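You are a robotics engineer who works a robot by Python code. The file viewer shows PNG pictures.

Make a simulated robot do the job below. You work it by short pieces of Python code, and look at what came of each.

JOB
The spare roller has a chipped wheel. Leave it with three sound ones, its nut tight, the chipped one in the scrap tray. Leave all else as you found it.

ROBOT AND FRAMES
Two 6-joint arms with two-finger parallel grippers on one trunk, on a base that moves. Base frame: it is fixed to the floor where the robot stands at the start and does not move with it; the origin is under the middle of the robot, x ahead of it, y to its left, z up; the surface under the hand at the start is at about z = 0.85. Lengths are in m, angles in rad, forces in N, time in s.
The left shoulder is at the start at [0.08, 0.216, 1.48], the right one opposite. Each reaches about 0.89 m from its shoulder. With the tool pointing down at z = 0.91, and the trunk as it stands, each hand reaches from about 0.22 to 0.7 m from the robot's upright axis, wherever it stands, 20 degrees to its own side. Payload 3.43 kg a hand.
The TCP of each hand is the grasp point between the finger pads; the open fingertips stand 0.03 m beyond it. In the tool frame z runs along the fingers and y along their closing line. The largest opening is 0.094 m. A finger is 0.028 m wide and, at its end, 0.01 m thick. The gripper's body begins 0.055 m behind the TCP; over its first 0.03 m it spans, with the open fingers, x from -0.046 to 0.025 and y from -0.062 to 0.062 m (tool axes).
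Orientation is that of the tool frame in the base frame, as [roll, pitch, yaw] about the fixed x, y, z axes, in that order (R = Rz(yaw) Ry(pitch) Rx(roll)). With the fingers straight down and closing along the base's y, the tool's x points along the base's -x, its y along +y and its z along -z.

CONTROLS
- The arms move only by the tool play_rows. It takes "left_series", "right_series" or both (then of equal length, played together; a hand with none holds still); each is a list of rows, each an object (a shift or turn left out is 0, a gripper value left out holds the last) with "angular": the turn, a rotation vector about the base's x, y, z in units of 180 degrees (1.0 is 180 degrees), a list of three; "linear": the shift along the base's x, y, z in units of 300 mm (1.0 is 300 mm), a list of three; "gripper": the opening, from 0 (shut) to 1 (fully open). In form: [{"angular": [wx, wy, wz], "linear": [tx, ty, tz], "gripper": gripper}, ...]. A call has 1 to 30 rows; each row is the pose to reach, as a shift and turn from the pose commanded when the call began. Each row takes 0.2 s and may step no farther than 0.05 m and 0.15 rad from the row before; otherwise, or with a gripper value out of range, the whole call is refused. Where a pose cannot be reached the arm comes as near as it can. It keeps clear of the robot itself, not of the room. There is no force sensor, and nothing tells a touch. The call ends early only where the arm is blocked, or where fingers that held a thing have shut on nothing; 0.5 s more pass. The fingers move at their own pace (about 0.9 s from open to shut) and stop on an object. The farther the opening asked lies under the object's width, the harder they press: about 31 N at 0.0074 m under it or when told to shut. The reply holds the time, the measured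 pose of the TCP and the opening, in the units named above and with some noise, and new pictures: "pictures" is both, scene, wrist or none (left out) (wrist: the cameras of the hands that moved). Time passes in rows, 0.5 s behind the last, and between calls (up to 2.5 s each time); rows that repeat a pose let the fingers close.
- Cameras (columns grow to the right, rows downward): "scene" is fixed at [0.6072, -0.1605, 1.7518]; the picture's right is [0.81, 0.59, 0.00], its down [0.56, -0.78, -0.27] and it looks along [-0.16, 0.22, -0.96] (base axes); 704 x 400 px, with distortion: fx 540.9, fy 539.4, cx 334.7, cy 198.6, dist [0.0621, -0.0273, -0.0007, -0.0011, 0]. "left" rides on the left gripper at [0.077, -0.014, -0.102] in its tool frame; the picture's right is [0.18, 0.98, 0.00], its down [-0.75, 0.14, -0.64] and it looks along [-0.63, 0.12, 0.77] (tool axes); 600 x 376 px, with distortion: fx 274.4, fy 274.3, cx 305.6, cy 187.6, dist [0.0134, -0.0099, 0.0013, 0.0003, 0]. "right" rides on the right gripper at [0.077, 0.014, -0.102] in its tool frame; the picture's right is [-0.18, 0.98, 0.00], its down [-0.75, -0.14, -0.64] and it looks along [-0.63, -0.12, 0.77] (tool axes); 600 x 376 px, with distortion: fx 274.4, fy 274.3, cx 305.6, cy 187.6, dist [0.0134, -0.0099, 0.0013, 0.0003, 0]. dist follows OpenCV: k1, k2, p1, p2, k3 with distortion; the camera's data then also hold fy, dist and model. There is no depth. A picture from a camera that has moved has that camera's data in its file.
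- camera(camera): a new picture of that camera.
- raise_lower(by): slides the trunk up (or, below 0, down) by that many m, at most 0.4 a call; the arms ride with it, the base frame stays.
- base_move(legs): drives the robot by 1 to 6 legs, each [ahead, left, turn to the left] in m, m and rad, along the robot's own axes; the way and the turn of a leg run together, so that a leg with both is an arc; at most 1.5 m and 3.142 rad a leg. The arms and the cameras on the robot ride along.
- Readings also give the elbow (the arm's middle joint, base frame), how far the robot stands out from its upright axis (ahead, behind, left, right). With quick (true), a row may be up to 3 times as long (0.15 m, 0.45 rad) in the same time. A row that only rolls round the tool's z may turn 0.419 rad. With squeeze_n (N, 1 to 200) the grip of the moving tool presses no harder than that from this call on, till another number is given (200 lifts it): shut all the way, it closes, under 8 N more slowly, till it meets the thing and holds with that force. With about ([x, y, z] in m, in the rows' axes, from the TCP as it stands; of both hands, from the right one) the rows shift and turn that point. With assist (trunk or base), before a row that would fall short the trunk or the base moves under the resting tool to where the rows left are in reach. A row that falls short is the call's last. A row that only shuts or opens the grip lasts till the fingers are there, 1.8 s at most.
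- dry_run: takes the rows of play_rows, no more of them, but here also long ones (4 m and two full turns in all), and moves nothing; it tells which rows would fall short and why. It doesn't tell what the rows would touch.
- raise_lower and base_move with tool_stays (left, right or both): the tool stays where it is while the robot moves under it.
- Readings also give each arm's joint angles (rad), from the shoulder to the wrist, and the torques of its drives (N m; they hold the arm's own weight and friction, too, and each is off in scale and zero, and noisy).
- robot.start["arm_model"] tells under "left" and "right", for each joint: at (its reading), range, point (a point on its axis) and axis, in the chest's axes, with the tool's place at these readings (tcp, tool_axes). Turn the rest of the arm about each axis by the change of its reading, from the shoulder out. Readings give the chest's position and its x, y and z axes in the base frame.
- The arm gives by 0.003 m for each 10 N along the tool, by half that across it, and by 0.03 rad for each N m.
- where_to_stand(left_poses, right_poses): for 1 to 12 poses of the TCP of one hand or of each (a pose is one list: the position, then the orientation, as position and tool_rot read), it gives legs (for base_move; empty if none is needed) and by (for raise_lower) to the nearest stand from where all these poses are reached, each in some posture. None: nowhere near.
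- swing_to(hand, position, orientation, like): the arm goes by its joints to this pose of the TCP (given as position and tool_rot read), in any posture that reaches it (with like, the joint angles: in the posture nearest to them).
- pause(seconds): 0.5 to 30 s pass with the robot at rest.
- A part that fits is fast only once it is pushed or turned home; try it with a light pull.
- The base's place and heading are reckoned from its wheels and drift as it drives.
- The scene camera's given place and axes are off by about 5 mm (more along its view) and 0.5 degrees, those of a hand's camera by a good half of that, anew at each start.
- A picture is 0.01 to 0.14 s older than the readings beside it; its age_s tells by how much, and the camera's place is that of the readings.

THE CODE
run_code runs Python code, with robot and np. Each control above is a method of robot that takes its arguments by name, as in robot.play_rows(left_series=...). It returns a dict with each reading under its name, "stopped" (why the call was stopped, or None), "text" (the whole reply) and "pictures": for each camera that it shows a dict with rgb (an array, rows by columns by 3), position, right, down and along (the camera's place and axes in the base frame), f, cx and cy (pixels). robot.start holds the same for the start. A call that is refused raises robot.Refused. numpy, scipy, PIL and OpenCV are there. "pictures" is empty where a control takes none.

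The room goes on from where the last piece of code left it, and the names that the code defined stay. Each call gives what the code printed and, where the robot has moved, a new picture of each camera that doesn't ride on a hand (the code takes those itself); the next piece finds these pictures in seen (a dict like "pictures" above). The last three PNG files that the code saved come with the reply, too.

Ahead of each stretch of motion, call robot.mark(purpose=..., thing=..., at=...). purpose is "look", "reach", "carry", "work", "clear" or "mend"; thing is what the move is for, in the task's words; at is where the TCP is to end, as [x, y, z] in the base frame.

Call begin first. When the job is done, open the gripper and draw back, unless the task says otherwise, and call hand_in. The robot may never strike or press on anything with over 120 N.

Request:
begin()

```text
The code runs in /workdir/runs/start0.
time: 0.0
left_position: [0.5873, 0.3036, 1.0579]
left_tool_rot: [3.141, 0.001, 3.142]
left_finger_gap: 0.094
left_joint angles: [0.169, 0.501, 0.0, 1.452, 0.0, -1.953, -0.169]
left_joint torques: [-0.89, 14.34, -0.72, 7.17, -0.03, 0.1, -0.18]
left_elbow: [0.2847, 0.251, 1.1767]
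right_position: [0.5642, -0.2387, 1.0581]
right_tool_rot: [-3.141, -0.001, -3.141]
right_finger_gap: 0.0939
right_joint angles: [0.047, 0.417, 0.0, 1.59, 0.0, -2.007, -0.047]
right_joint torques: [0.4, 21.83, 0.3, 9.89, 0.07, 0.03, 0.19]
right_elbow: [0.262, -0.2232, 1.1645]
trunk travel left (down, up): [-0.811, 0.029]
robot x, y, heading: [0.0013, -0.0003, -0.002]
stands out: [0.634, 0.332, 0.365, 0.304]
chest position: [-0.0002, 0.0012, 1.4806]
chest axes: [[1.0, 0.0, -0.0003], [0.0, 1.0, 0.0], [0.0003, 0.0, 1.0]]
at 0 s; pictures: scene
```

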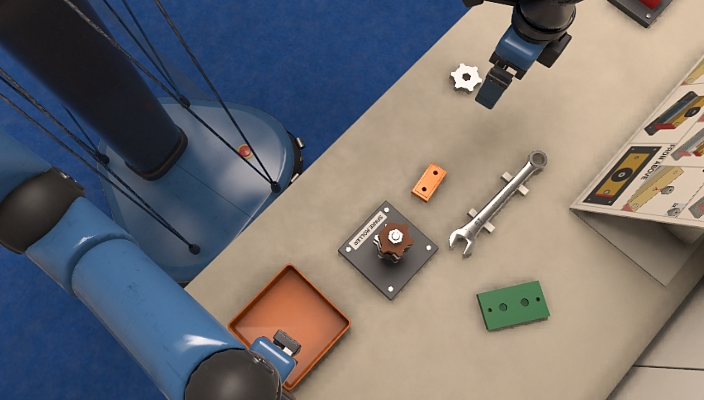

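```python
from PIL import Image
import cv2, json
print({k:v for k,v in robot.start.items() if k not in ('pictures','text')})
def save(p,name,scale=1,crop=None):
    im=Image.fromarray(p['rgb'] if isinstance(p,dict) else p)
    if crop: im=im.crop(crop)
    if scale!=1: im=im.resize((int(im.width*scale),int(im.height*scale)),Image.BICUBIC)
    im.save(name)
P0={}
for c in ('scene','left','right'):
    r=robot.camera(camera=c)
    P0[c]=r['pictures'][c]
    print(c,{k:v for k,v in P0[c].items() if k!='rgb'})
    save(P0[c],c+'0.png',2)
```

```text
{'stopped': None, 'time': 0.0, 'left_position': [0.5873, 0.3036, 1.0579], 'left_tool_rot': [3.141, 0.001, 3.142], 'left_finger_gap': 0.094, 'left_joint angles': [0.169, 0.501, 0.0, 1.452, 0.0, -1.953, -0.169], 'left_joint torques': [-0.89, 14.34, -0.72, 7.17, -0.03, 0.1, -0.18], 'left_elbow': [0.2847, 0.251, 1.1767], 'right_position': [0.5642, -0.2387, 1.0581], 'right_tool_rot': [-3.141, -0.001, -3.141], 'right_finger_gap': 0.0939, 'right_joint angles': [0.047, 0.417, 0.0, 1.59, 0.0, -2.007, -0.047], 'right_joint torques': [0.4, 21.83, 0.3, 9.89, 0.07, 0.03, 0.19], 'right_elbow': [0.262, -0.2232, 1.1645], 'trunk travel left (down, up)': [-0.811, 0.029], 'robot x, y, heading': [0.0013, -0.0003, -0.002], 'stands out': [0.634, 0.332, 0.365, 0.304], 'chest position': [-0.0002, 0.0012, 1.4806], 'chest axes': [[1.0, 0.0, -0.0003], [0.0, 1.0, 0.0], [0.0003, 0.0, 1.0]], 'arm_model': {'left': {'at': [0.17, 0.50143, 0.0, 1.45124, 0.0, -1.95285, -0.17], 'range': [[-1.8675, 1.8675], [-1.15192, 2.16421], [0.0, 0.0], [0.03491, 2.56563], [-2.86234, 2.86234], [-2.00713, 2.00713], [-3.00197, 3.00197]], 'point': [[0.0796, 0.2156, 0.1021], [0.0796, 0.2156, 0.0002], [0.1311, 0.2245, -0.0951], [0.2834, 0.2506, -0.2997], [0.3899, 0.2689, -0.2962], [0.5874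, 0.3027, -0.2156], [0.5874, 0.3028, -0.2856]], 'axis': [[-0.0003, 0.0, 1.0], [0.1691, -0.9856, 0.0], [0.0, 0.0, 0.0], [0.1691, -0.9856, 0.0], [-0.9144, -0.1569, -0.3731], [0.1692, -0.9856, 0.0], [-0.0002, 0.0, 1.0]], 'slides': [False, False, False, False, False, False, False], 'tcp': [0.5874, 0.3028, -0.4206], 'tool_axes': [[-1.0, 0.0, -0.0002], [0.0, 1.0, 0.0], [0.0002, 0.0, -1.0]]}, 'right': {'at': [0.0466, 0.41644, 0.0, 1.59034, 0.0, -2.00678, -0.0466], 'range': [[-1.8675, 1.8675], [-1.15192, 2.16421], [0.0, 0.0], [0.03491, 2.56563], [-2.86234, 2.86234], [-2.00713, 2.00713], [-3.00197, 3.00197]], 'point': [[0.0796, -0.2157, 0.1021], [0.0796, -0.2157, 0.0002], [0.1236, -0.2177, -0.0992], [0.2599, -0.224, -0.3162], [0.3675, -0.2291, -0.3068], [0.5631, -0.2382, -0.2156], [0.5631, -0.2382, -0.2856]], 'axis': [[0.0003, 0.0, -1.0], [-0.0466, -0.9989, 0.0], [0.0, 0.0, 0.0], [-0.0466, -0.9989, 0.0], [0.9054, -0.0422, 0.4226], [-0.0466, -0.9989, 0.0], [0.0003, 0.0, -1.0]], 'slides': [False, False, False, False, False, False, False], 'tcp': [0.5631, -0.2382, -0.4206], 'tool_axes': [[-1.0, 0.0, -0.0003], [0.0, 1.0, 0.0], [0.0003, 0.0, -1.0]]}}}
scene {'position': array([ 0.6072, -0.1605,  1.7518]), 'right': array([0.8099, 0.5865, 0.    ]), 'down': array([ 0.5643, -0.7792, -0.2726]), 'along': array([-0.1599,  0.2208, -0.9621]), 'f': 540.9, 'cx': 334.7, 'cy': 198.6, 'fy': 539.4, 'dist': array([ 0.0621, -0.0273, -0.0007, -0.0011,  0.    ]), 'model': 'radial', 'age_s': 0.027}
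left {'position': array([0.5116, 0.2886, 1.16  ]), 'right': array([-0.1835,  0.983 ,  0.0013]), 'down': array([0.7551, 0.1402, 0.6404]), 'along': array([ 0.6295,  0.1185, -0.768 ]), 'f': 274.4, 'cx': 305.6, 'cy': 187.6, 'fy': 274.3, 'dist': array([ 0.0134, -0.0099,  0.0013,  0.0003,  0.    ]), 'model': 'radial', 'age_s': 0.032}
right {'position': array([ 0.4875, -0.2248,  1.1606]), 'right': array([0.1839, 0.9829, 0.0018]), 'down': array([ 0.7522, -0.1419,  0.6435]), 'along': array([ 0.6327, -0.1169, -0.7654]), 'f': 274.4, 'cx': 305.6, 'cy': 187.6, 'fy': 274.3, 'dist': array([ 0.0134, -0.0099,  0.0013,  0.0003,  0.    ]), 'model': 'radial', 'age_s': 0.033}
at 0 s; pictures: scene0.png, left0.png, right0.png
```

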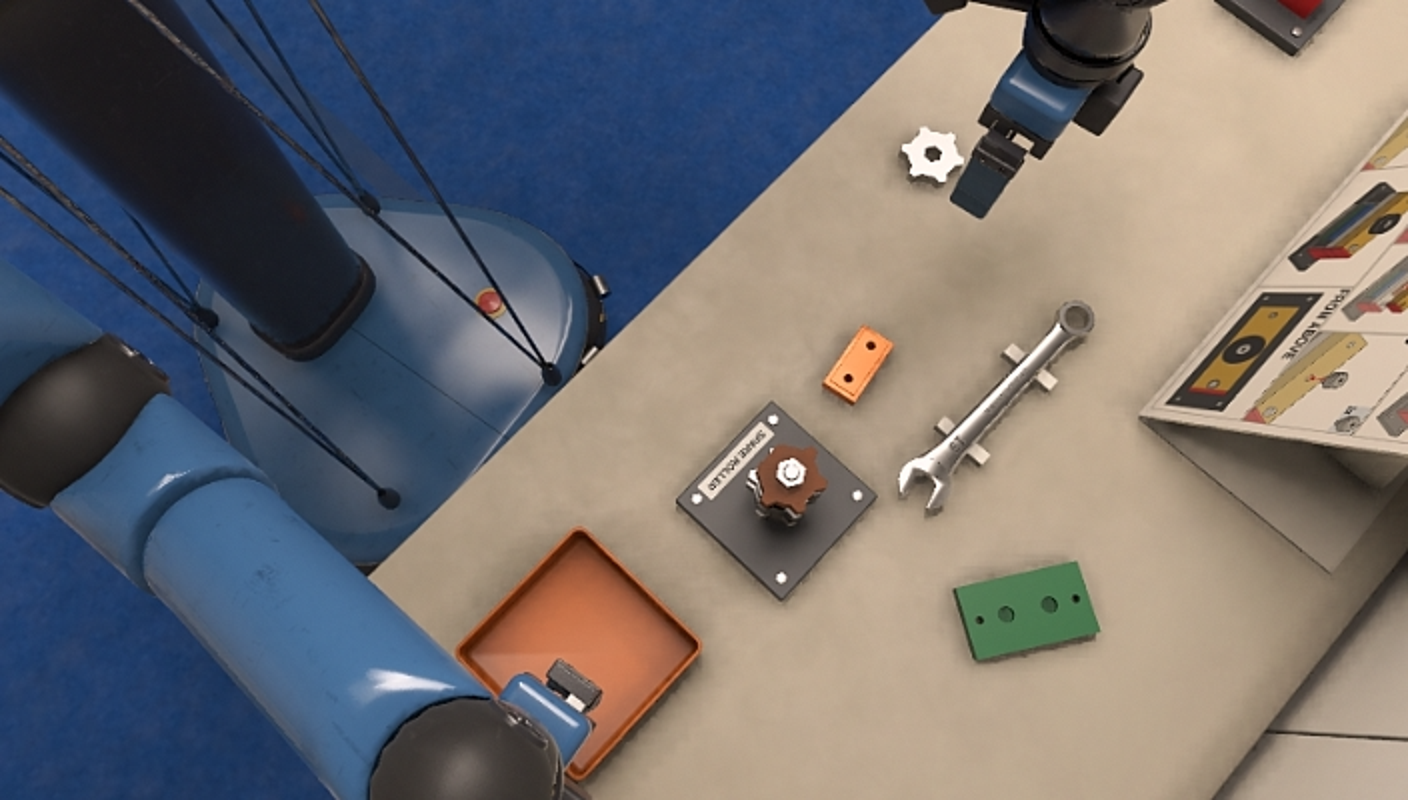

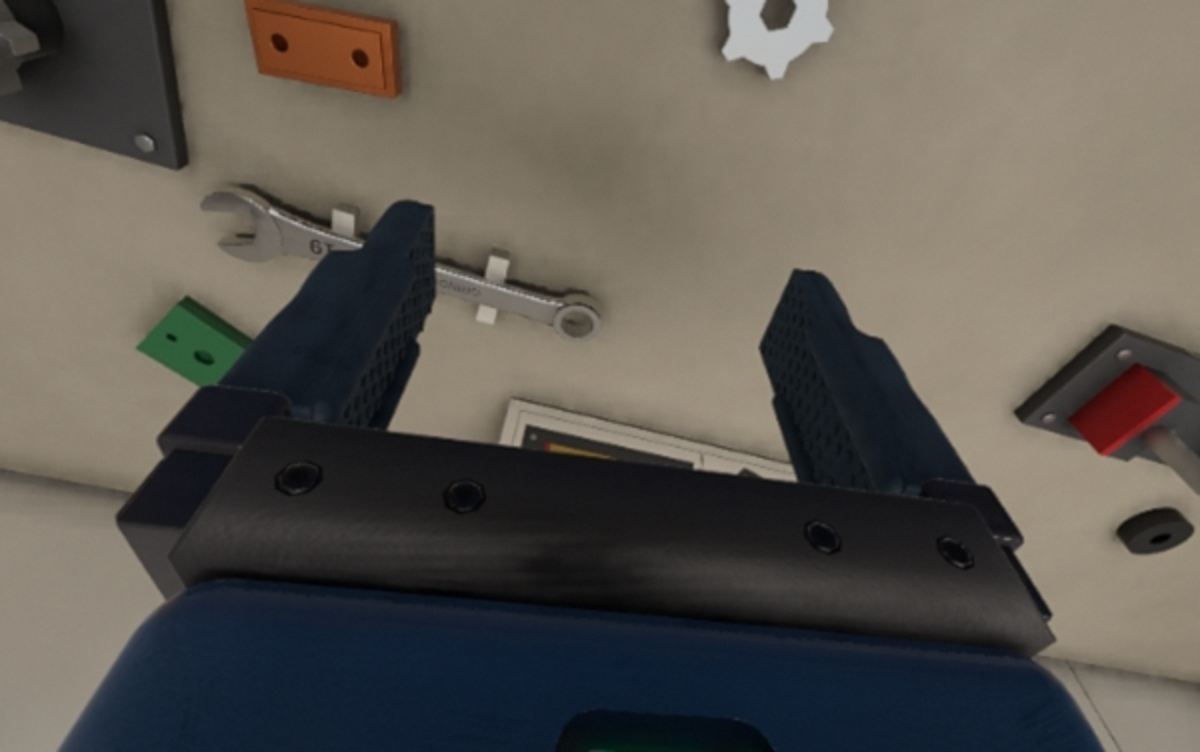

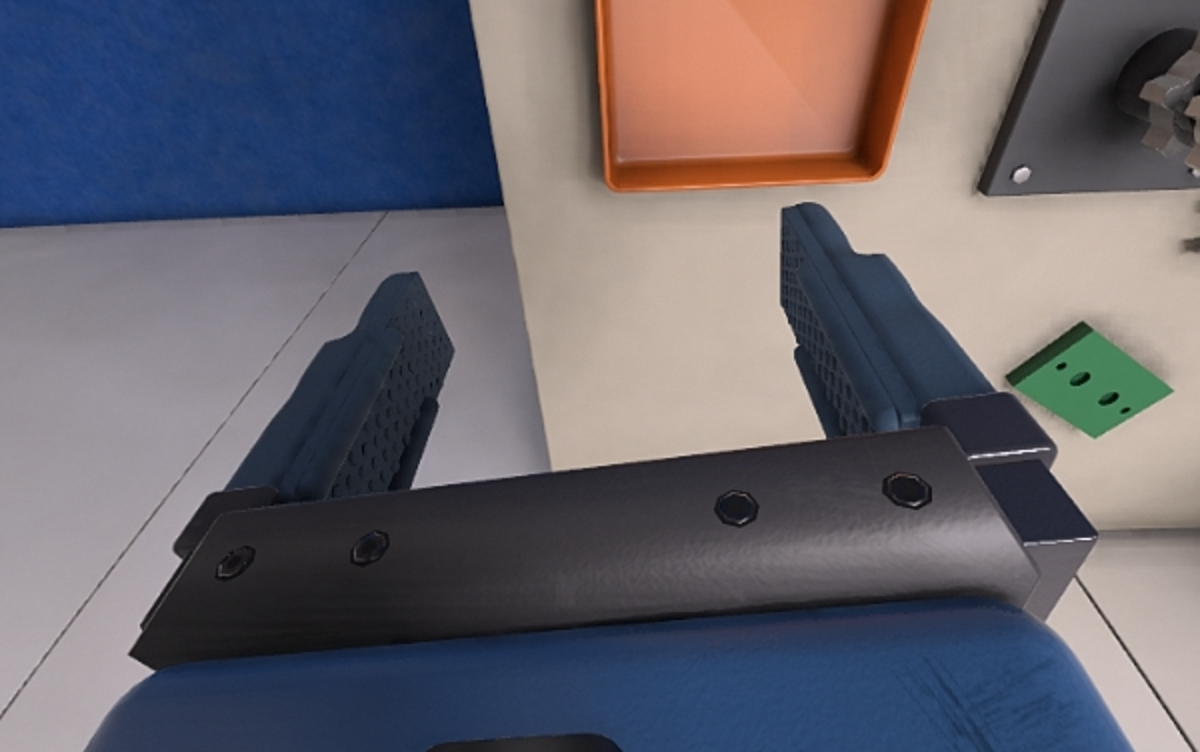

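```python
from scipy.spatial.transform import Rotation as Rot
def Kd(p): return np.array([[p['f'],0,p['cx']],[0,p['fy'],p['cy']],[0,0,1.]]),np.array(p['dist'],float)
def Rc(p):
    M=np.stack([p['right'],p['down'],p['along']],1); u,s,vt=np.linalg.svd(M); return u@vt
def ray(p,u,v):
    K,d=Kd(p); x=cv2.undistortPoints(np.array([[[u,v]]],float),K,d)[0,0]
    r=Rc(p)@np.array([x[0],x[1],1]); return r/np.linalg.norm(r)
def onz(p,u,v,z):
    r=ray(p,u,v); o=np.array(p['position']); return o+r*(z-o[2])/r[2]
def proj(p,X):
    K,d=Kd(p); X=np.atleast_2d(X).astype(float); Xc=(X-p['position'])@Rc(p)
    return cv2.projectPoints(Xc,np.zeros(3),np.zeros(3),K,d)[0][:,0]
def tri(obs):
    A=np.zeros((3,3));b=np.zeros(3)
    for p,u,v in obs:
        r=ray(p,u,v);M=np.eye(3)-np.outer(r,r);A+=M;b+=M@p['position']
    X=np.linalg.solve(A,b)
    return X,[np.round(proj(p,X)[0]-[u,v],1) for p,u,v in obs]
def avg(c,n=6):
    ps=[robot.camera(camera=c)['pictures'][c] for _ in range(n)]
    p=dict(ps[0]); p['rgb']=np.mean([q['rgb'].astype(float) for q in ps],0).round().astype(np.uint8)
    for k in ('position','right','down','along'): p[k]=np.mean([q[k] for q in ps],0)
    return p
np.set_printoptions(precision=4,suppress=True)
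S0=avg('scene',10);L0=avg('left');R0=avg('right')
save(S0,'a.png',8,(330,190,460,310))
save(S0,'b.png',10,(435,50,505,110))
save(S0,'c.png',5,(560,0,704,290))
for n,uv,z in [('plate',(386,201),.86),('plate',(338,251),.86),('plate',(391,300),.86),('plate',(438,247),.86),('wheel',(466,77),.86),('nut',(395.5,236),.95),('open',(461,241),.87),('ring',(538,159),.87),('tray',(290,264),.88),('tray',(351,324),.88),('tray',(228,326),.88),('tray',(289,390),.88),('orange',(429,182),.86)]:
    print(n,onz(S0,*uv,z))
```

```text
plate [0.5326 0.0922 0.86  ]
plate [ 0.5169 -0.0263  0.86  ]
plate [ 0.6337 -0.0412  0.86  ]
plate [0.6479 0.0771 0.86  ]
wheel [0.5173 0.3709 0.86  ]
nut [0.5828 0.0297 0.95  ]
open [0.6726 0.1051 0.87  ]
ring [0.702 0.304 0.87 ]
tray [ 0.4684 -0.0921  0.88  ]
tray [ 0.6032 -0.1114  0.88  ]
tray [ 0.4491 -0.2261  0.88  ]
tray [ 0.5834 -0.2452  0.88  ]
orange [0.5733 0.1638 0.86  ]
at 0 s; pictures: a.png, b.png, c.png
```

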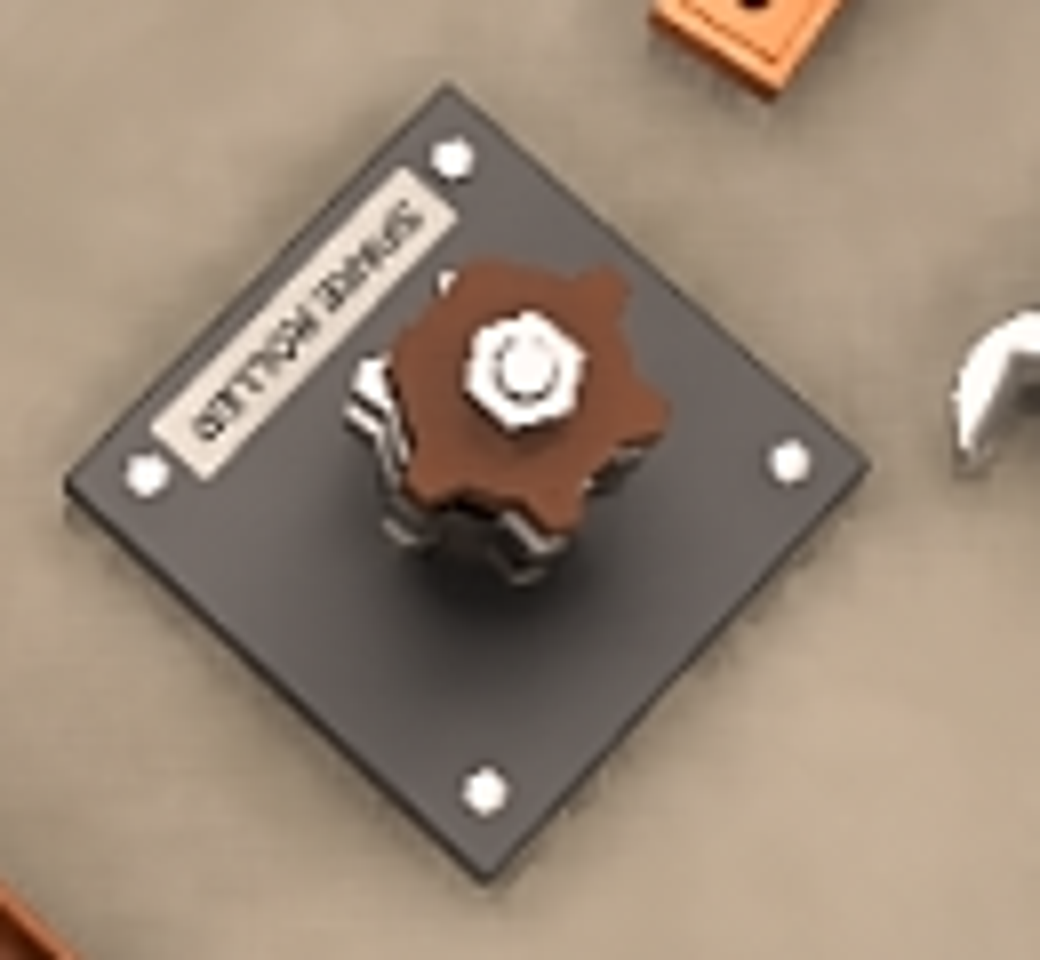

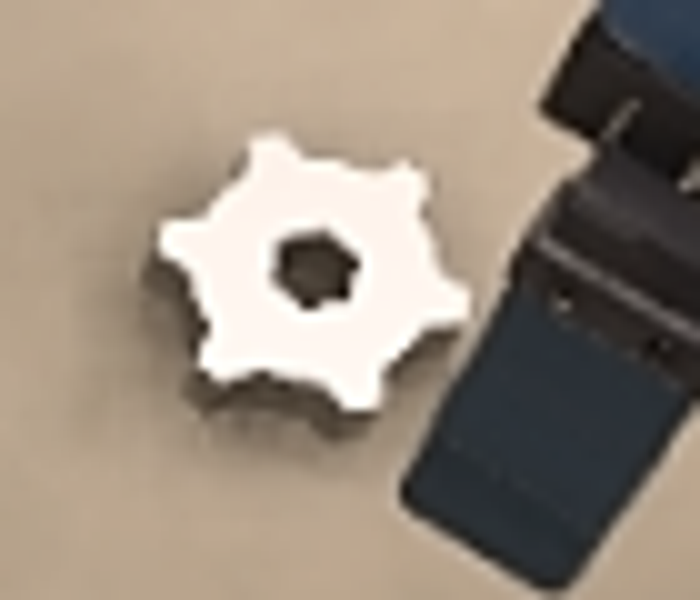

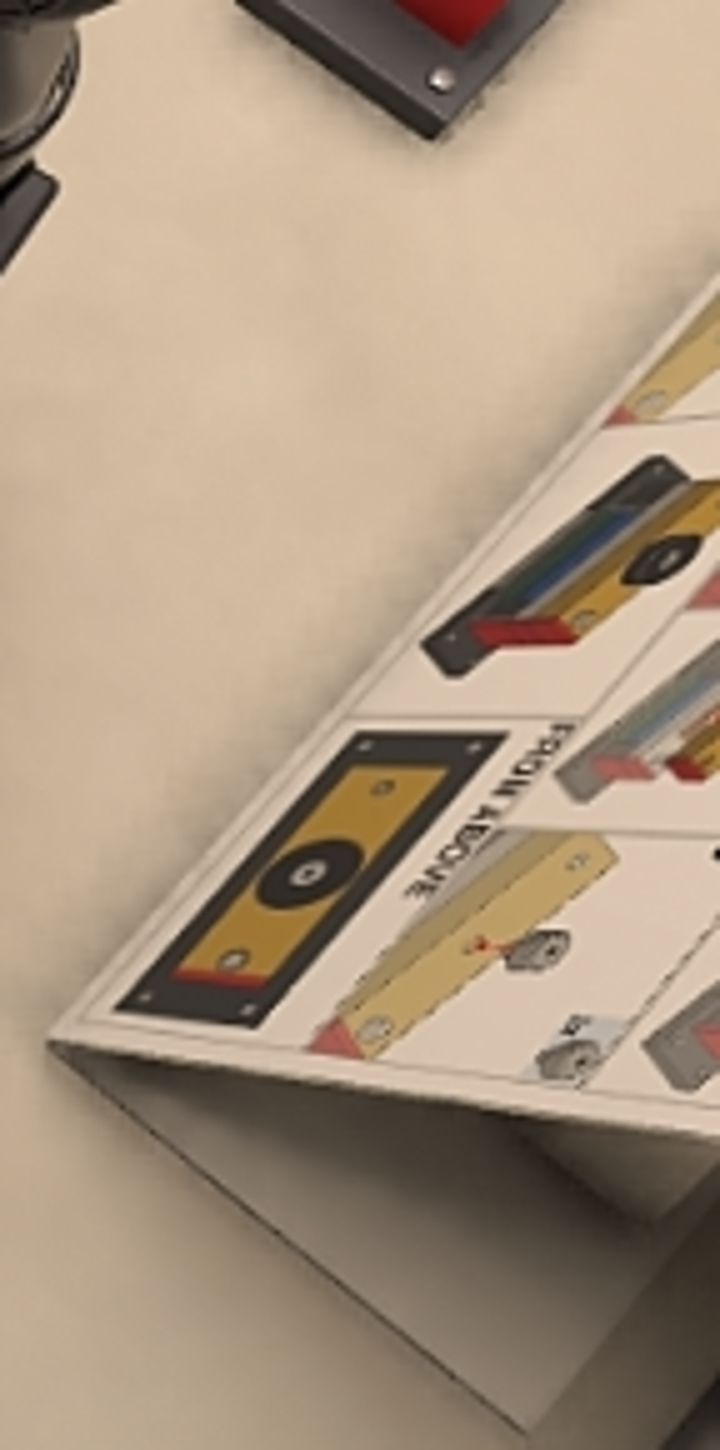

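```python
save(S0,'a.png',9,(438,140,558,265))
save(L0,'b.png',5,(0,0,310,180))
save(R0,'c.png',8,(480,0,600,135))
```

```text
at 0 s; pictures: a.png, b.png, c.png
```

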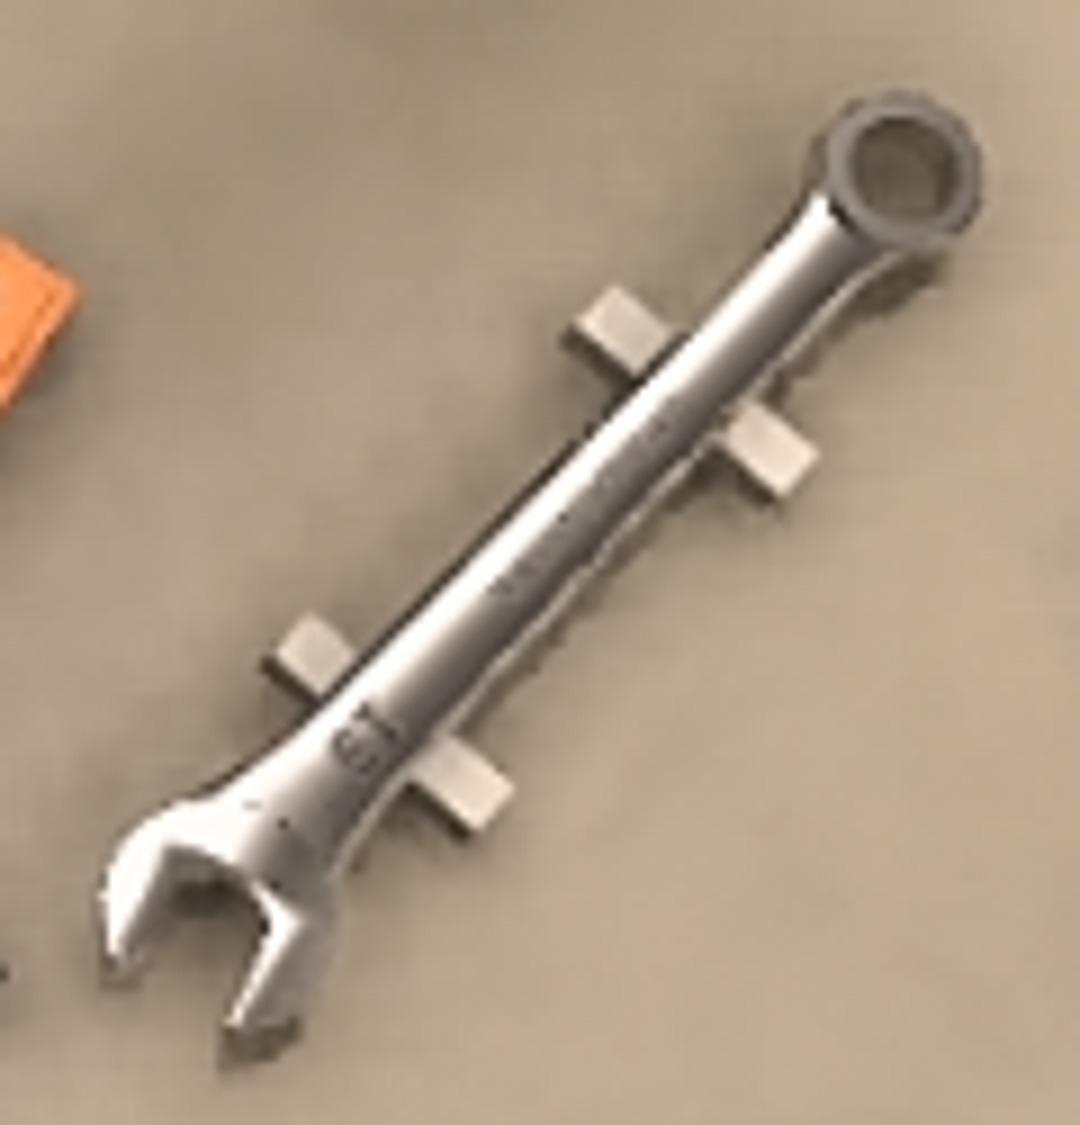

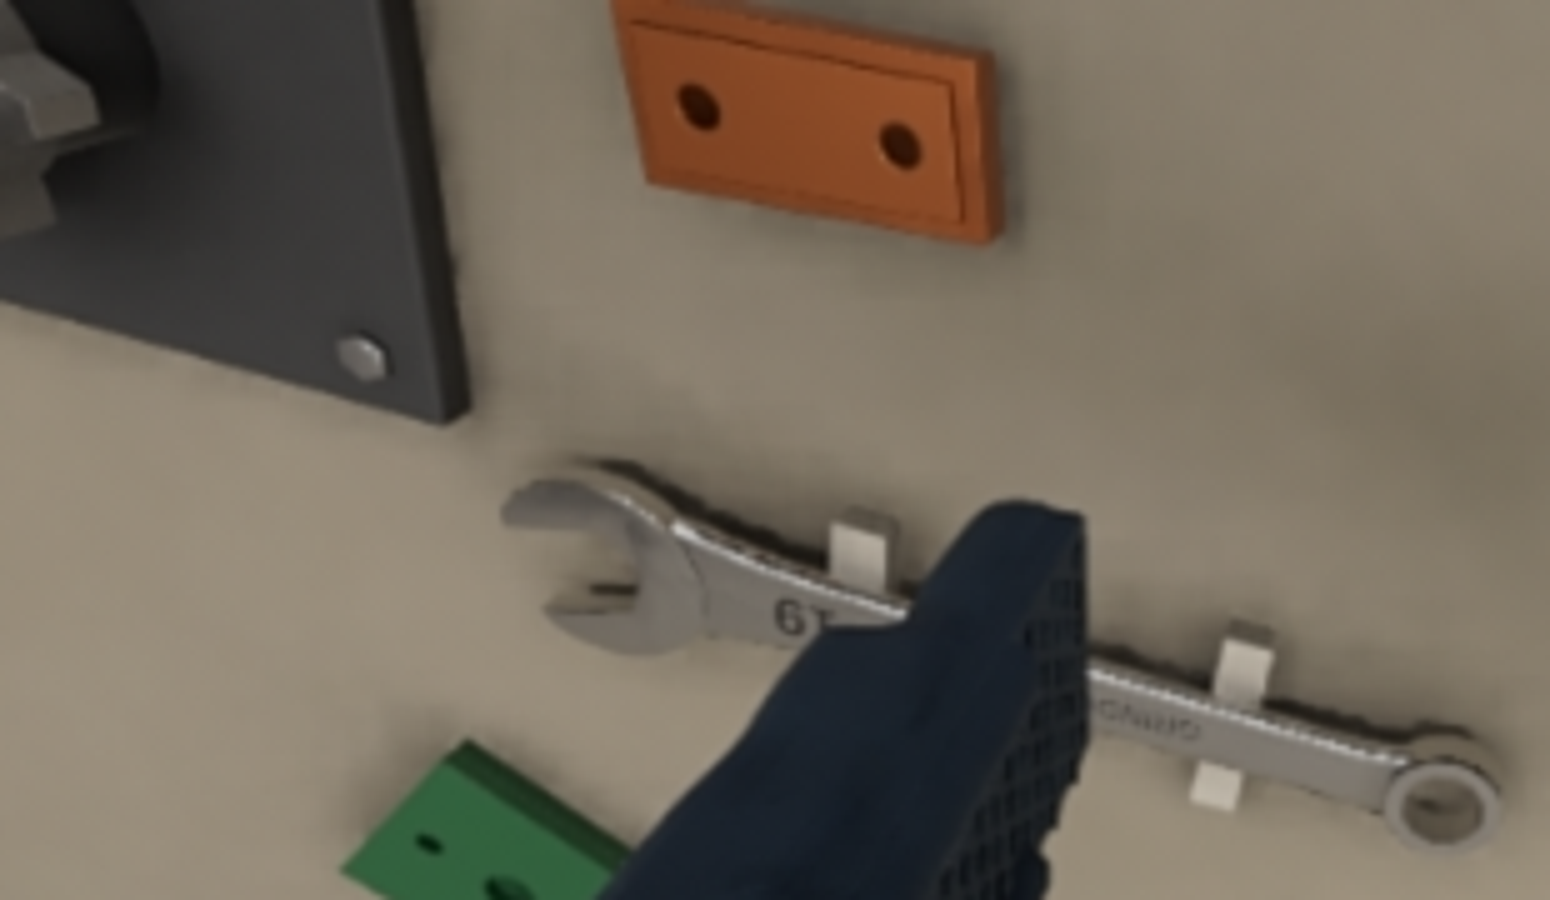

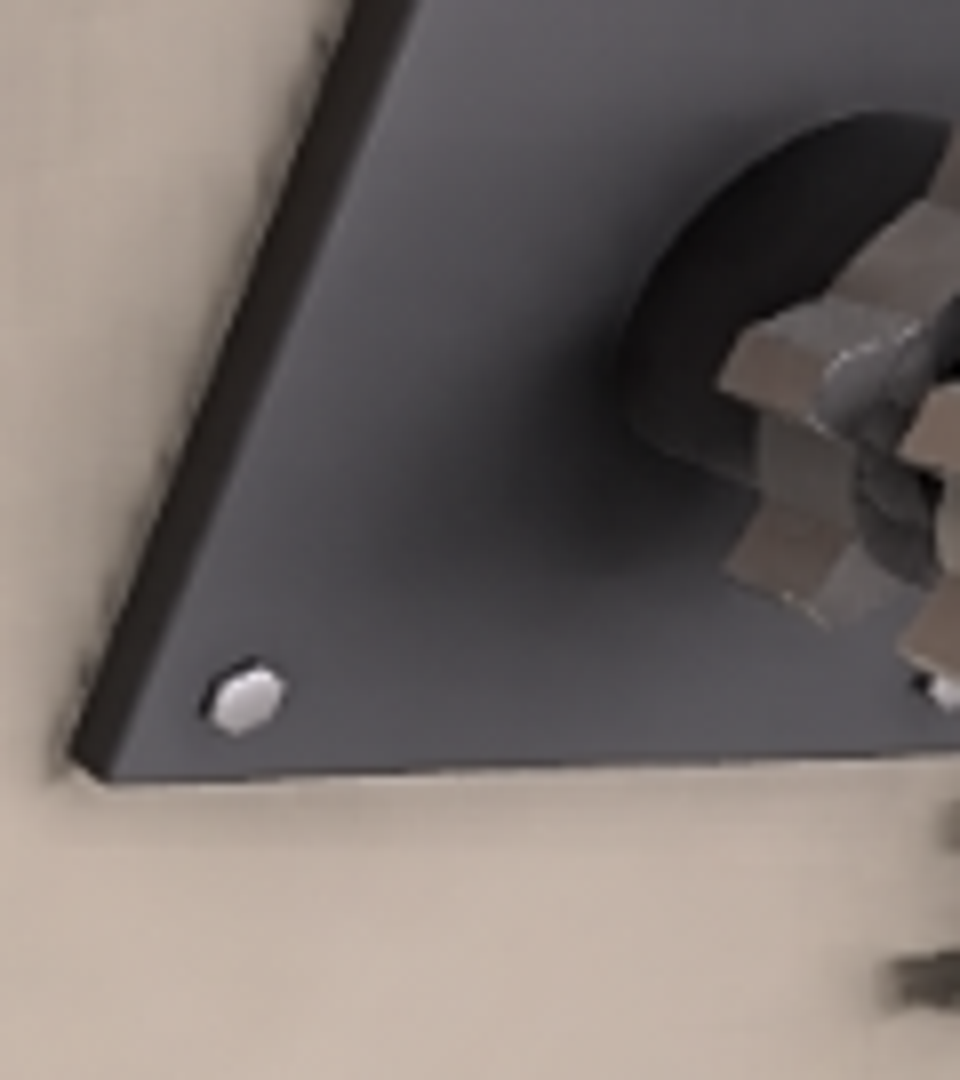

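```python
def cp(crop,s,x,y): return (crop[0]+(x+0.5)/s-0.5, crop[1]+(y+0.5)/s-0.5)
cs=(438,140);cl=(0,0)
pairs={'ring':((902,168),(1441,806)),'rest2 near':((620,330),(1243,668)),'rest2 far corner':((786,494),(1189,802)),'rest2 far corner b':((820,456),(1236,811)),'rest2 near corner a':((578,325),(1219,636)),'rest2 near corner b':((614,286),(1274,646)),'rest1 near a':((274,655),(830,522)),'rest1 near b':((309,615),(886,533)),'tip1':((115,955),(503,517)),'tip2':((232,1026),(544,611))}
for n,(a,b) in pairs.items():
    print(n,*tri([(S0,*cp(cs,9,*a)),(L0,*cp(cl,5,*b))]))
print('bolt',*tri([(S0,*cp((330,190),8,789,461)),(L0,*cp(cl,5,362,358))]))
print('corner',*tri([(S0,*cp((330,190),8,871,463)),(L0,*cp(cl,5,443,427))]))
print('boltR',*tri([(S0,*cp((330,190),8,485,790)),(R0,*cp((480,0),8,247,700))]))
print('cornerR',*tri([(S0,*cp((330,190),8,486,878)),(R0,*cp((480,0),8,106,783))]))
print('wheel',*tri([(S0,*cp((435,50),10,315,269)),(L0,389,5)]))
for uv in [(185,287),(310,170),(468,9)]: print('edge',onz(S0,*uv,.85))
for uv in [(570,208),(704,52),(666,287)]: print('board',onz(S0,*uv,.85))
for uv in [(236,2),(275,232)]: print('edge R',onz(R0,*uv,.85))
B=[onz(S0,*cp((330,190),8,*uv),.862) for uv in [(452,158),(147,474),(485,790),(789,461)]]
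print(np.array(B),np.mean(B,0))
for z in (.92,.93,.94,.95,.96,.97): print(z,onz(S0,*cp((330,190),8,525,368),z))
AM=robot.start['arm_model']
def fk(h,q,allp=False):
    m=AM[h];R=np.eye(3);t=np.zeros(3);pts=[];axs=[]
    for i in range(7):
        a=np.array(m['axis'][i]);p=np.array(m['point'][i])
        pts.append(R@p+t);axs.append(R@a)
        if np.linalg.norm(a)<.5: continue
        Ri=Rot.from_rotvec(a/np.linalg.norm(a)*(q[i]-m['at'][i])).as_matrix()
        t=R@(p-Ri@p)+t;R=R@Ri
    P=R@np.array(m['tcp'])+t;RR=R@np.array(m['tool_axes']).T
    return (P,RR,np.array(pts),np.array(axs)) if allp else (P,RR)
from scipy.optimize import least_squares
def ik(h,P,R,chest,q0=None):
    m=AM[h];idx=[0,1,3,4,5,6];q0=np.array(m['at'] if q0 is None else q0,float)
    lo=np.array([m['range'][i][0] for i in idx]);hi=np.array([m['range'][i][1] for i in idx])
    def f(x):
        q=np.zeros(7);q[idx]=x;p,r=fk(h,q)
        return np.r_[p+chest-P,0.2*Rot.from_matrix(r@R.T).as_rotvec()]
    s=least_squares(f,np.clip(q0[idx],lo+1e-4,hi-1e-4),bounds=(lo,hi))
    q=np.zeros(7);q[idx]=s.x
    return q,np.linalg.norm(s.fun)
def Rz(a): return Rot.from_euler('z',a).as_matrix()
RD=np.diag([-1.,1,-1])
for ch in ([0,0,1.48],[0,0,1.36],[.06,0,1.44],[.08,0,1.48]):
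    print(ch)
    for h,P,y in [('left',[.69,.22,.882],1.42),('left',[.517,.37,.882],0),('right',[.583,.03,.97],0),('right',[.583,.03,1.04],0),('left',[.53,-.15,.9],0),('left',[.58,.15,.98],1.5),('left',[.58,.15,1.03],1.5)]:
        print(h,P,*ik(h,np.array(P),Rz(y)@RD,np.array(ch)))
```

```text
ring [0.7009 0.3011 0.8806] [array([ 1.1, -0.4]), array([-0.9, -1.2])]
rest2 near [0.6773 0.2492 0.8683] [array([ 2.1, -0.4]), array([-1.5, -2.6])]
rest2 far corner [0.7183 0.2383 0.8694] [array([ 1.6, -0.3]), array([-1.1, -1.7])]
rest2 far corner b [0.72   0.2497 0.8674] [array([ 1.7, -0.4]), array([-1.3, -1.9])]
rest2 near corner a [0.6697 0.2441 0.8699] [array([ 1.6, -0.2]), array([-1.2, -2. ])]
rest2 near corner b [0.6714 0.2563 0.867 ] [array([ 1.7, -0.3]), array([-1.2, -2.1])]
rest1 near a [0.6591 0.1573 0.865 ] [array([2.1, 0.1]), array([-1.7, -3.1])]
rest1 near b [0.6604 0.1684 0.8633] [array([2.2, 0.1]), array([-1.7, -3.1])]
tip1 [0.6667 0.0902 0.871 ] [array([2.9, 0.3]), array([-2.7, -4.2])]
tip2 [0.6905 0.092  0.8692] [array([2.5, 0.2]), array([-2.2, -3.3])]
bolt [0.6388 0.0677 0.8654] [array([2.7, 0.5]), array([-2.8, -4.5])]
corner [0.6525 0.078  0.8629] [array([2.5, 0.4]), array([-2.5, -4. ])]
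boltR [ 0.6251 -0.0319  0.876 ] [array([0.6, 2.8]), array([ 4.4, -3.6])]
cornerR [ 0.6348 -0.046   0.874 ] [array([0.4, 2.7]), array([ 4. , -3.1])]
wheel [0.5237 0.3612 0.8827] [array([3. , 0.2]), array([-0.8, -7.3])]
edge [ 0.3468 -0.2209  0.85  ]
edge [0.3914 0.0634 0.85  ]
edge [0.4425 0.4998 0.85  ]
board [0.7929 0.2686 0.85  ]
board [0.8414 0.6694 0.85  ]
board [0.9823 0.2412 0.85  ]
edge R [ 0.5077 -0.2946  0.85  ]
edge R [ 0.832  -0.3419  0.85  ]
[[ 0.5412  0.0795  0.862 ]
 [ 0.5283 -0.0139  0.862 ]
 [ 0.622  -0.0267  0.862 ]
 [ 0.6348  0.0667  0.862 ]] [0.5816 0.0264 0.862 ]
0.92 [0.5811 0.0371 0.92  ]
0.93 [0.5815 0.0347 0.93  ]
0.94 [0.5818 0.0323 0.94  ]
0.95 [0.5821 0.03   0.95  ]
0.96 [0.5824 0.0276 0.96  ]
0.97 [0.5827 0.0252 0.97  ]
[0, 0, 1.48]
left [0.69, 0.22, 0.882] [ 0.0072  0.8794  0.      0.2179  0.0001 -0.997   1.4129] 0.03246493103276403
left [0.517, 0.37, 0.882] [ 0.3393  0.3225  0.      1.1711 -0.     -1.4939 -0.3393] 1.8980462130538084e-11
right [0.583, 0.03, 0.97] [-0.4541  0.6253  0.      0.9578  0.0001 -1.5834  0.4541] 8.280653313604262e-10
right [0.583, 0.03, 1.04] [-0.454   0.6267  0.      1.1747  0.0001 -1.8016  0.4541] 3.0452815704714656e-13
left [0.53, -0.15, 0.9] [-0.6821  0.8918  0.      0.2179  0.0003 -1.093   0.682 ] 0.005256633767667703
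left [0.58, 0.15, 0.98] [-0.1304  0.4321  0.      1.3117  0.0001 -1.7441  1.6305] 3.5321964938860976e-09
left [0.58, 0.15, 1.03] [-0.1304  0.4516  0.      1.4384  0.0001 -1.8904  1.6305] 2.71794213982644e-09
[0, 0, 1.36]
left [0.69, 0.22, 0.882] [ 0.0072  0.85    0.      0.6413  0.0001 -1.4918  1.4128] 6.97037672635509e-11
left [0.517, 0.37, 0.882] [ 0.3393  0.3212  0.      1.5507 -0.0001 -1.8722 -0.3393] 3.0151726858990066e-10
right [0.583, 0.03, 0.97] [-0.454   0.6562  0.      1.2813  0.0001 -1.9377  0.4541] 5.646891706338944e-09
right [0.583, 0.03, 1.04] [-0.454   0.707   0.      1.3733  0.0002 -2.0071  0.4541] 0.02397123297853532
left [0.53, -0.15, 0.9] [-0.682   0.6944  0.      0.9906  0.0002 -1.6853  0.682 ] 3.5969650211210433e-12
left [0.58, 0.15, 0.98] [-0.1304  0.4851  0.      1.5805  0.0001 -2.0071  1.6304] 0.01627666147858241
left [0.58, 0.15, 1.03] [-0.1304  0.4929  0.      1.6812  0.0001 -2.0071  1.6304] 0.04411982164789667
[0.06, 0, 1.44]
left [0.69, 0.22, 0.882] [ 0.0079  0.6203  0.      0.8135  0.0001 -1.4341  1.4121] 2.3175496084192826e-14
left [0.517, 0.37, 0.882] [ 0.3883  0.142   0.      1.5453 -0.0001 -1.6877 -0.3883] 6.039055312759914e-14
right [0.583, 0.03, 0.97] [-0.506   0.4482  0.      1.3807  0.0002 -1.8292  0.506 ] 1.2261204935102345e-08
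right [0.583, 0.03, 1.04] [-0.506   0.4912  0.      1.5288  0.0002 -2.0071  0.506 ] 0.0037578769597940358
left [0.53, -0.15, 0.9] [-0.7528  0.54    0.      1.0102  0.0003 -1.5504  0.7528] 2.010553816676342e-12
left [0.58, 0.15, 0.98] [-0.148   0.2816  0.      1.6661  0.0001 -1.9481  1.648 ] 1.15615937950362e-08
left [0.58, 0.15, 1.03] [-0.148   0.2909  0.      1.7837  0.0001 -2.0071  1.648 ] 0.017250791889237914
[0.08, 0, 1.48]
left [0.69, 0.22, 0.882] [ 0.0082  0.5837  0.      0.7472  0.0001 -1.3312  1.4118] 1.1757621196460402e-12
left [0.517, 0.37, 0.882] [ 0.4077  0.0959  0.      1.4776 -0.0001 -1.5739 -0.4077] 3.094482499643634e-12
right [0.583, 0.03, 0.97] [-0.5258  0.3844  0.      1.355   0.0002 -1.7397  0.5258] 1.836361407910778e-08
right [0.583, 0.03, 1.04] [-0.5258  0.416   0.      1.5279  0.0002 -1.9441  0.5258] 3.6560886727194485e-09
left [0.53, -0.15, 0.9] [-0.7791  0.5136  0.      0.9271  0.0003 -1.441   0.7791] 5.939714808576002e-11
left [0.58, 0.15, 0.98] [-0.1549  0.2047  0.      1.6453  0.0001 -1.8504  1.6549] 2.9672866941720194e-08
left [0.58, 0.15, 1.03] [-0.1549  0.2372  0.      1.7618  0.0001 -1.9994  1.6549] 2.1882015422913966e-06
at 0 s; pictures: none, as the robot has not moved
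```

```python
save(S0,'a.png',5,(80,70,330,310))
for z in (.05,.15,.25,.3):
    print(z,[onz(S0,*uv,z)[:2] for uv in [(303,150),(296,175),(275,193),(195,249),(180,103),(103,158),(170,281),(240,104)]])
print(robot.where_to_stand(left_poses=[[.69,.215,.882,3.1416,0,3.1416-1.71],[.517,.37,.882,3.1416,0,3.1416],[.53,-.15,.9,3.1416,0,3.1416]],right_poses=[[.583,.03,.97,3.1416,0,3.1416],[.583,.03,1.05,3.1416,0,3.1416]]))
```

```text
0.05 [array([0.1387, 0.3053]), array([0.1729, 0.2209]), array([0.1548, 0.1308]), array([ 0.0635, -0.1646]), array([-0.303 ,  0.1958]), array([-0.3768, -0.1055]), array([ 0.0662, -0.2872]), array([-0.1363,  0.3133])]
0.15 [array([0.1663, 0.2779]), array([0.1985, 0.1985]), array([0.1813, 0.1137]), array([ 0.0954, -0.1644]), array([-0.2495,  0.1748]), array([-0.319 , -0.1088]), array([ 0.098 , -0.2797]), array([-0.0926,  0.2855])]
0.25 [array([0.1938, 0.2505]), array([0.224, 0.176]), array([0.2079, 0.0966]), array([ 0.1274, -0.1641]), array([-0.1961,  0.1539]), array([-0.2612, -0.112 ]), array([ 0.1298, -0.2723]), array([-0.0489,  0.2577])]
0.3 [array([0.2075, 0.2368]), array([0.2367, 0.1648]), array([0.2212, 0.088 ]), array([ 0.1434, -0.164 ]), array([-0.1693,  0.1434]), array([-0.2323, -0.1136]), array([ 0.1457, -0.2686]), array([-0.0271,  0.2437])]
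{'stopped': None, 'text': 'legs: [[0.15, 0.0, 0.0], [0.0, 0.0, -0.262]]\nby: 0.0', 'legs': [[0.15, 0.0, 0.0], [0.0, 0.0, -0.262]], 'by': 0.0, 'pictures': {}}
at 0 s; pictures: scene, a.png
```

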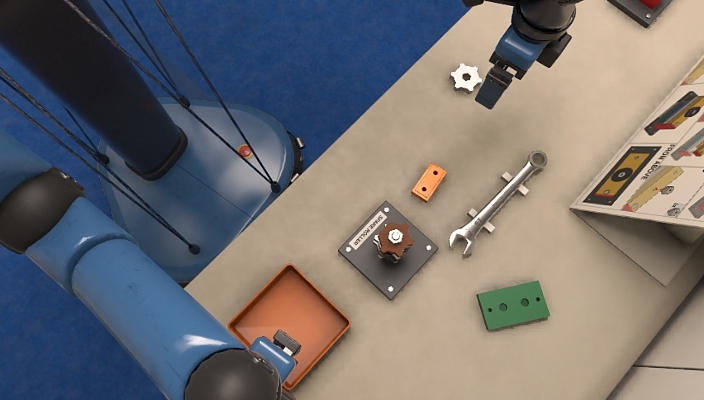

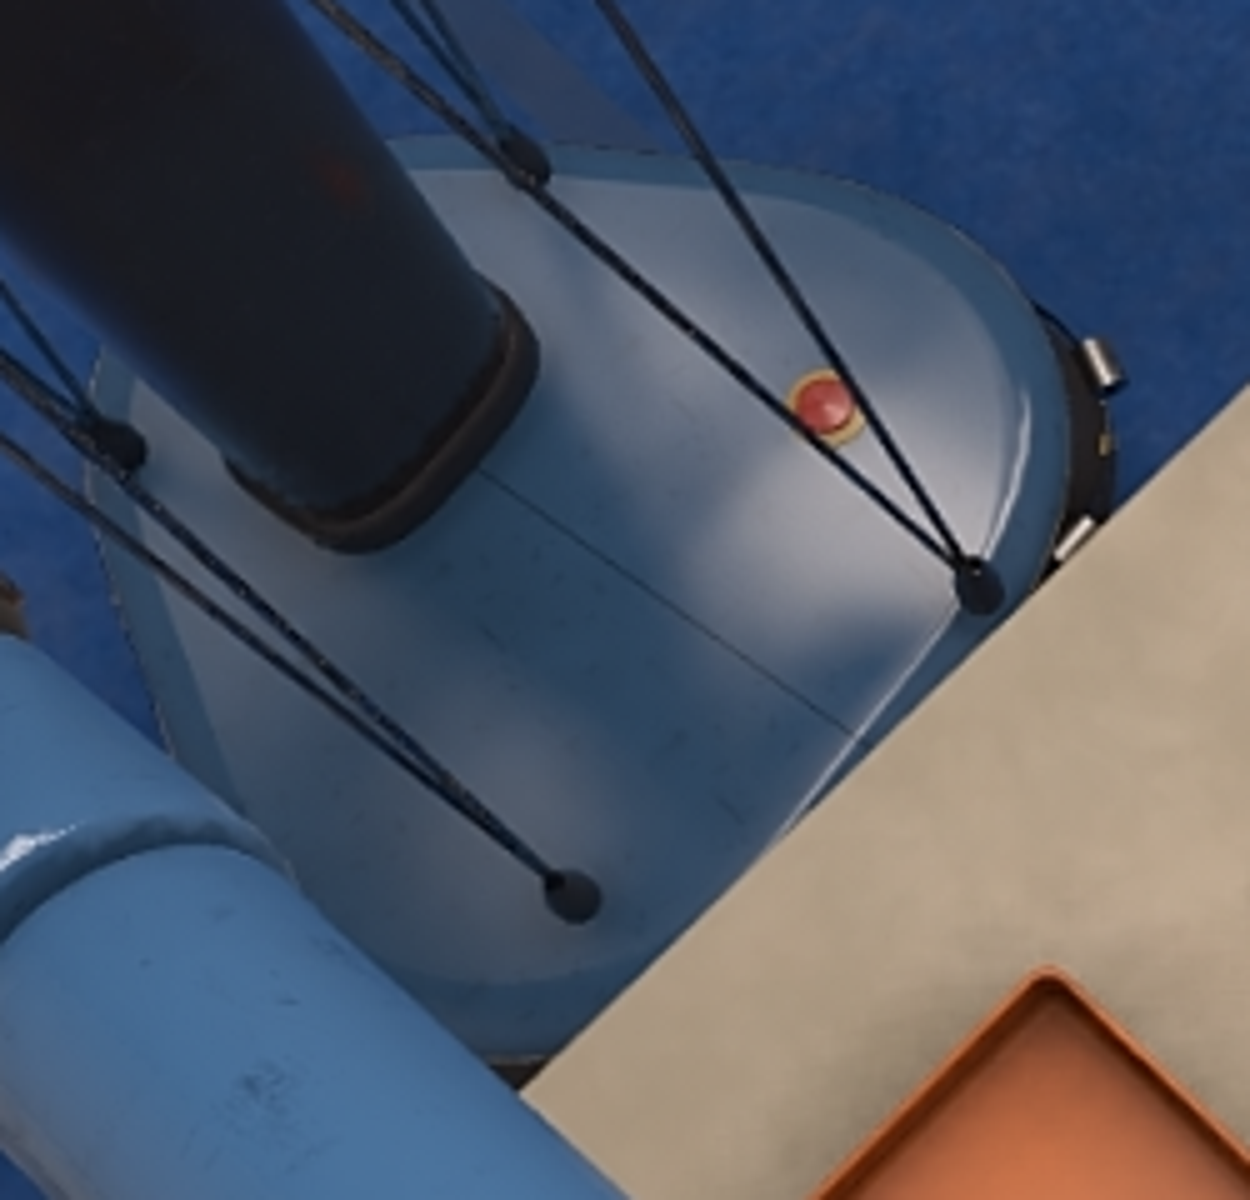

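```python
robot.mark(purpose='reach',thing='spanner',at=[0.687,0.21,0.885])
r=robot.base_move(legs=[[0.08,0,0]])
print(r['text'])
rs=[robot.camera(camera='left') for _ in range(5)]
print(rs[0]['text'])
for x in rs: print(x.get('left_position'),x.get('left_tool_rot'),x['pictures']['left']['position'],x['pictures']['left']['along'],x.get('left_joint torques'))
L1=avg('left');R1=avg('right')
save(L1,'a.png',2);save(R1,'b.png',2)
```

```text
time: 1.7
left_position: [0.666, 0.3035, 1.0595]
left_tool_rot: [3.141, 0.001, 3.142]
left_finger_gap: 0.094
left_joint angles: [0.169, 0.501, 0.0, 1.45, 0.0, -1.953, -0.169]
left_joint torques: [-0.15, 14.0, -1.08, 7.45, -0.07, 0.09, -0.2]
left_elbow: [0.3632, 0.2482, 1.1805]
right_position: [0.6419, -0.2374, 1.0604]
right_tool_rot: [-3.141, -0.001, -3.141]
right_finger_gap: 0.0939
right_joint angles: [0.045, 0.417, 0.0, 1.59, 0.0, -2.007, -0.047]
right_joint torques: [0.43, 21.15, 0.36, 10.14, -0.01, 0.15, 0.25]
right_elbow: [0.3388, -0.2263, 1.1652]
trunk travel left (down, up): [-0.811, 0.029]
robot x, y, heading: [0.0789, 0.0028, 0.001]
stands out: [0.633, 0.378, 0.365, 0.304]
chest position: [0.0787, -0.0001, 1.4799]
chest axes: [[1.0, -0.0001, 0.0009], [0.0001, 1.0, -0.0001], [-0.0009, 0.0001, 1.0]]
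taken
None None [0.5895 0.2889 1.1605] [ 0.6319  0.1165 -0.7663] None
None None [0.5895 0.2889 1.1605] [ 0.6319  0.1165 -0.7663] None
None None [0.5895 0.2889 1.1605] [ 0.6319  0.1165 -0.7663] None
None None [0.5895 0.2889 1.1605] [ 0.6319  0.1165 -0.7663] None
None None [0.5895 0.2889 1.1605] [ 0.6319  0.1165 -0.7663] None
at 2 s; pictures: scene, a.png, b.png
```

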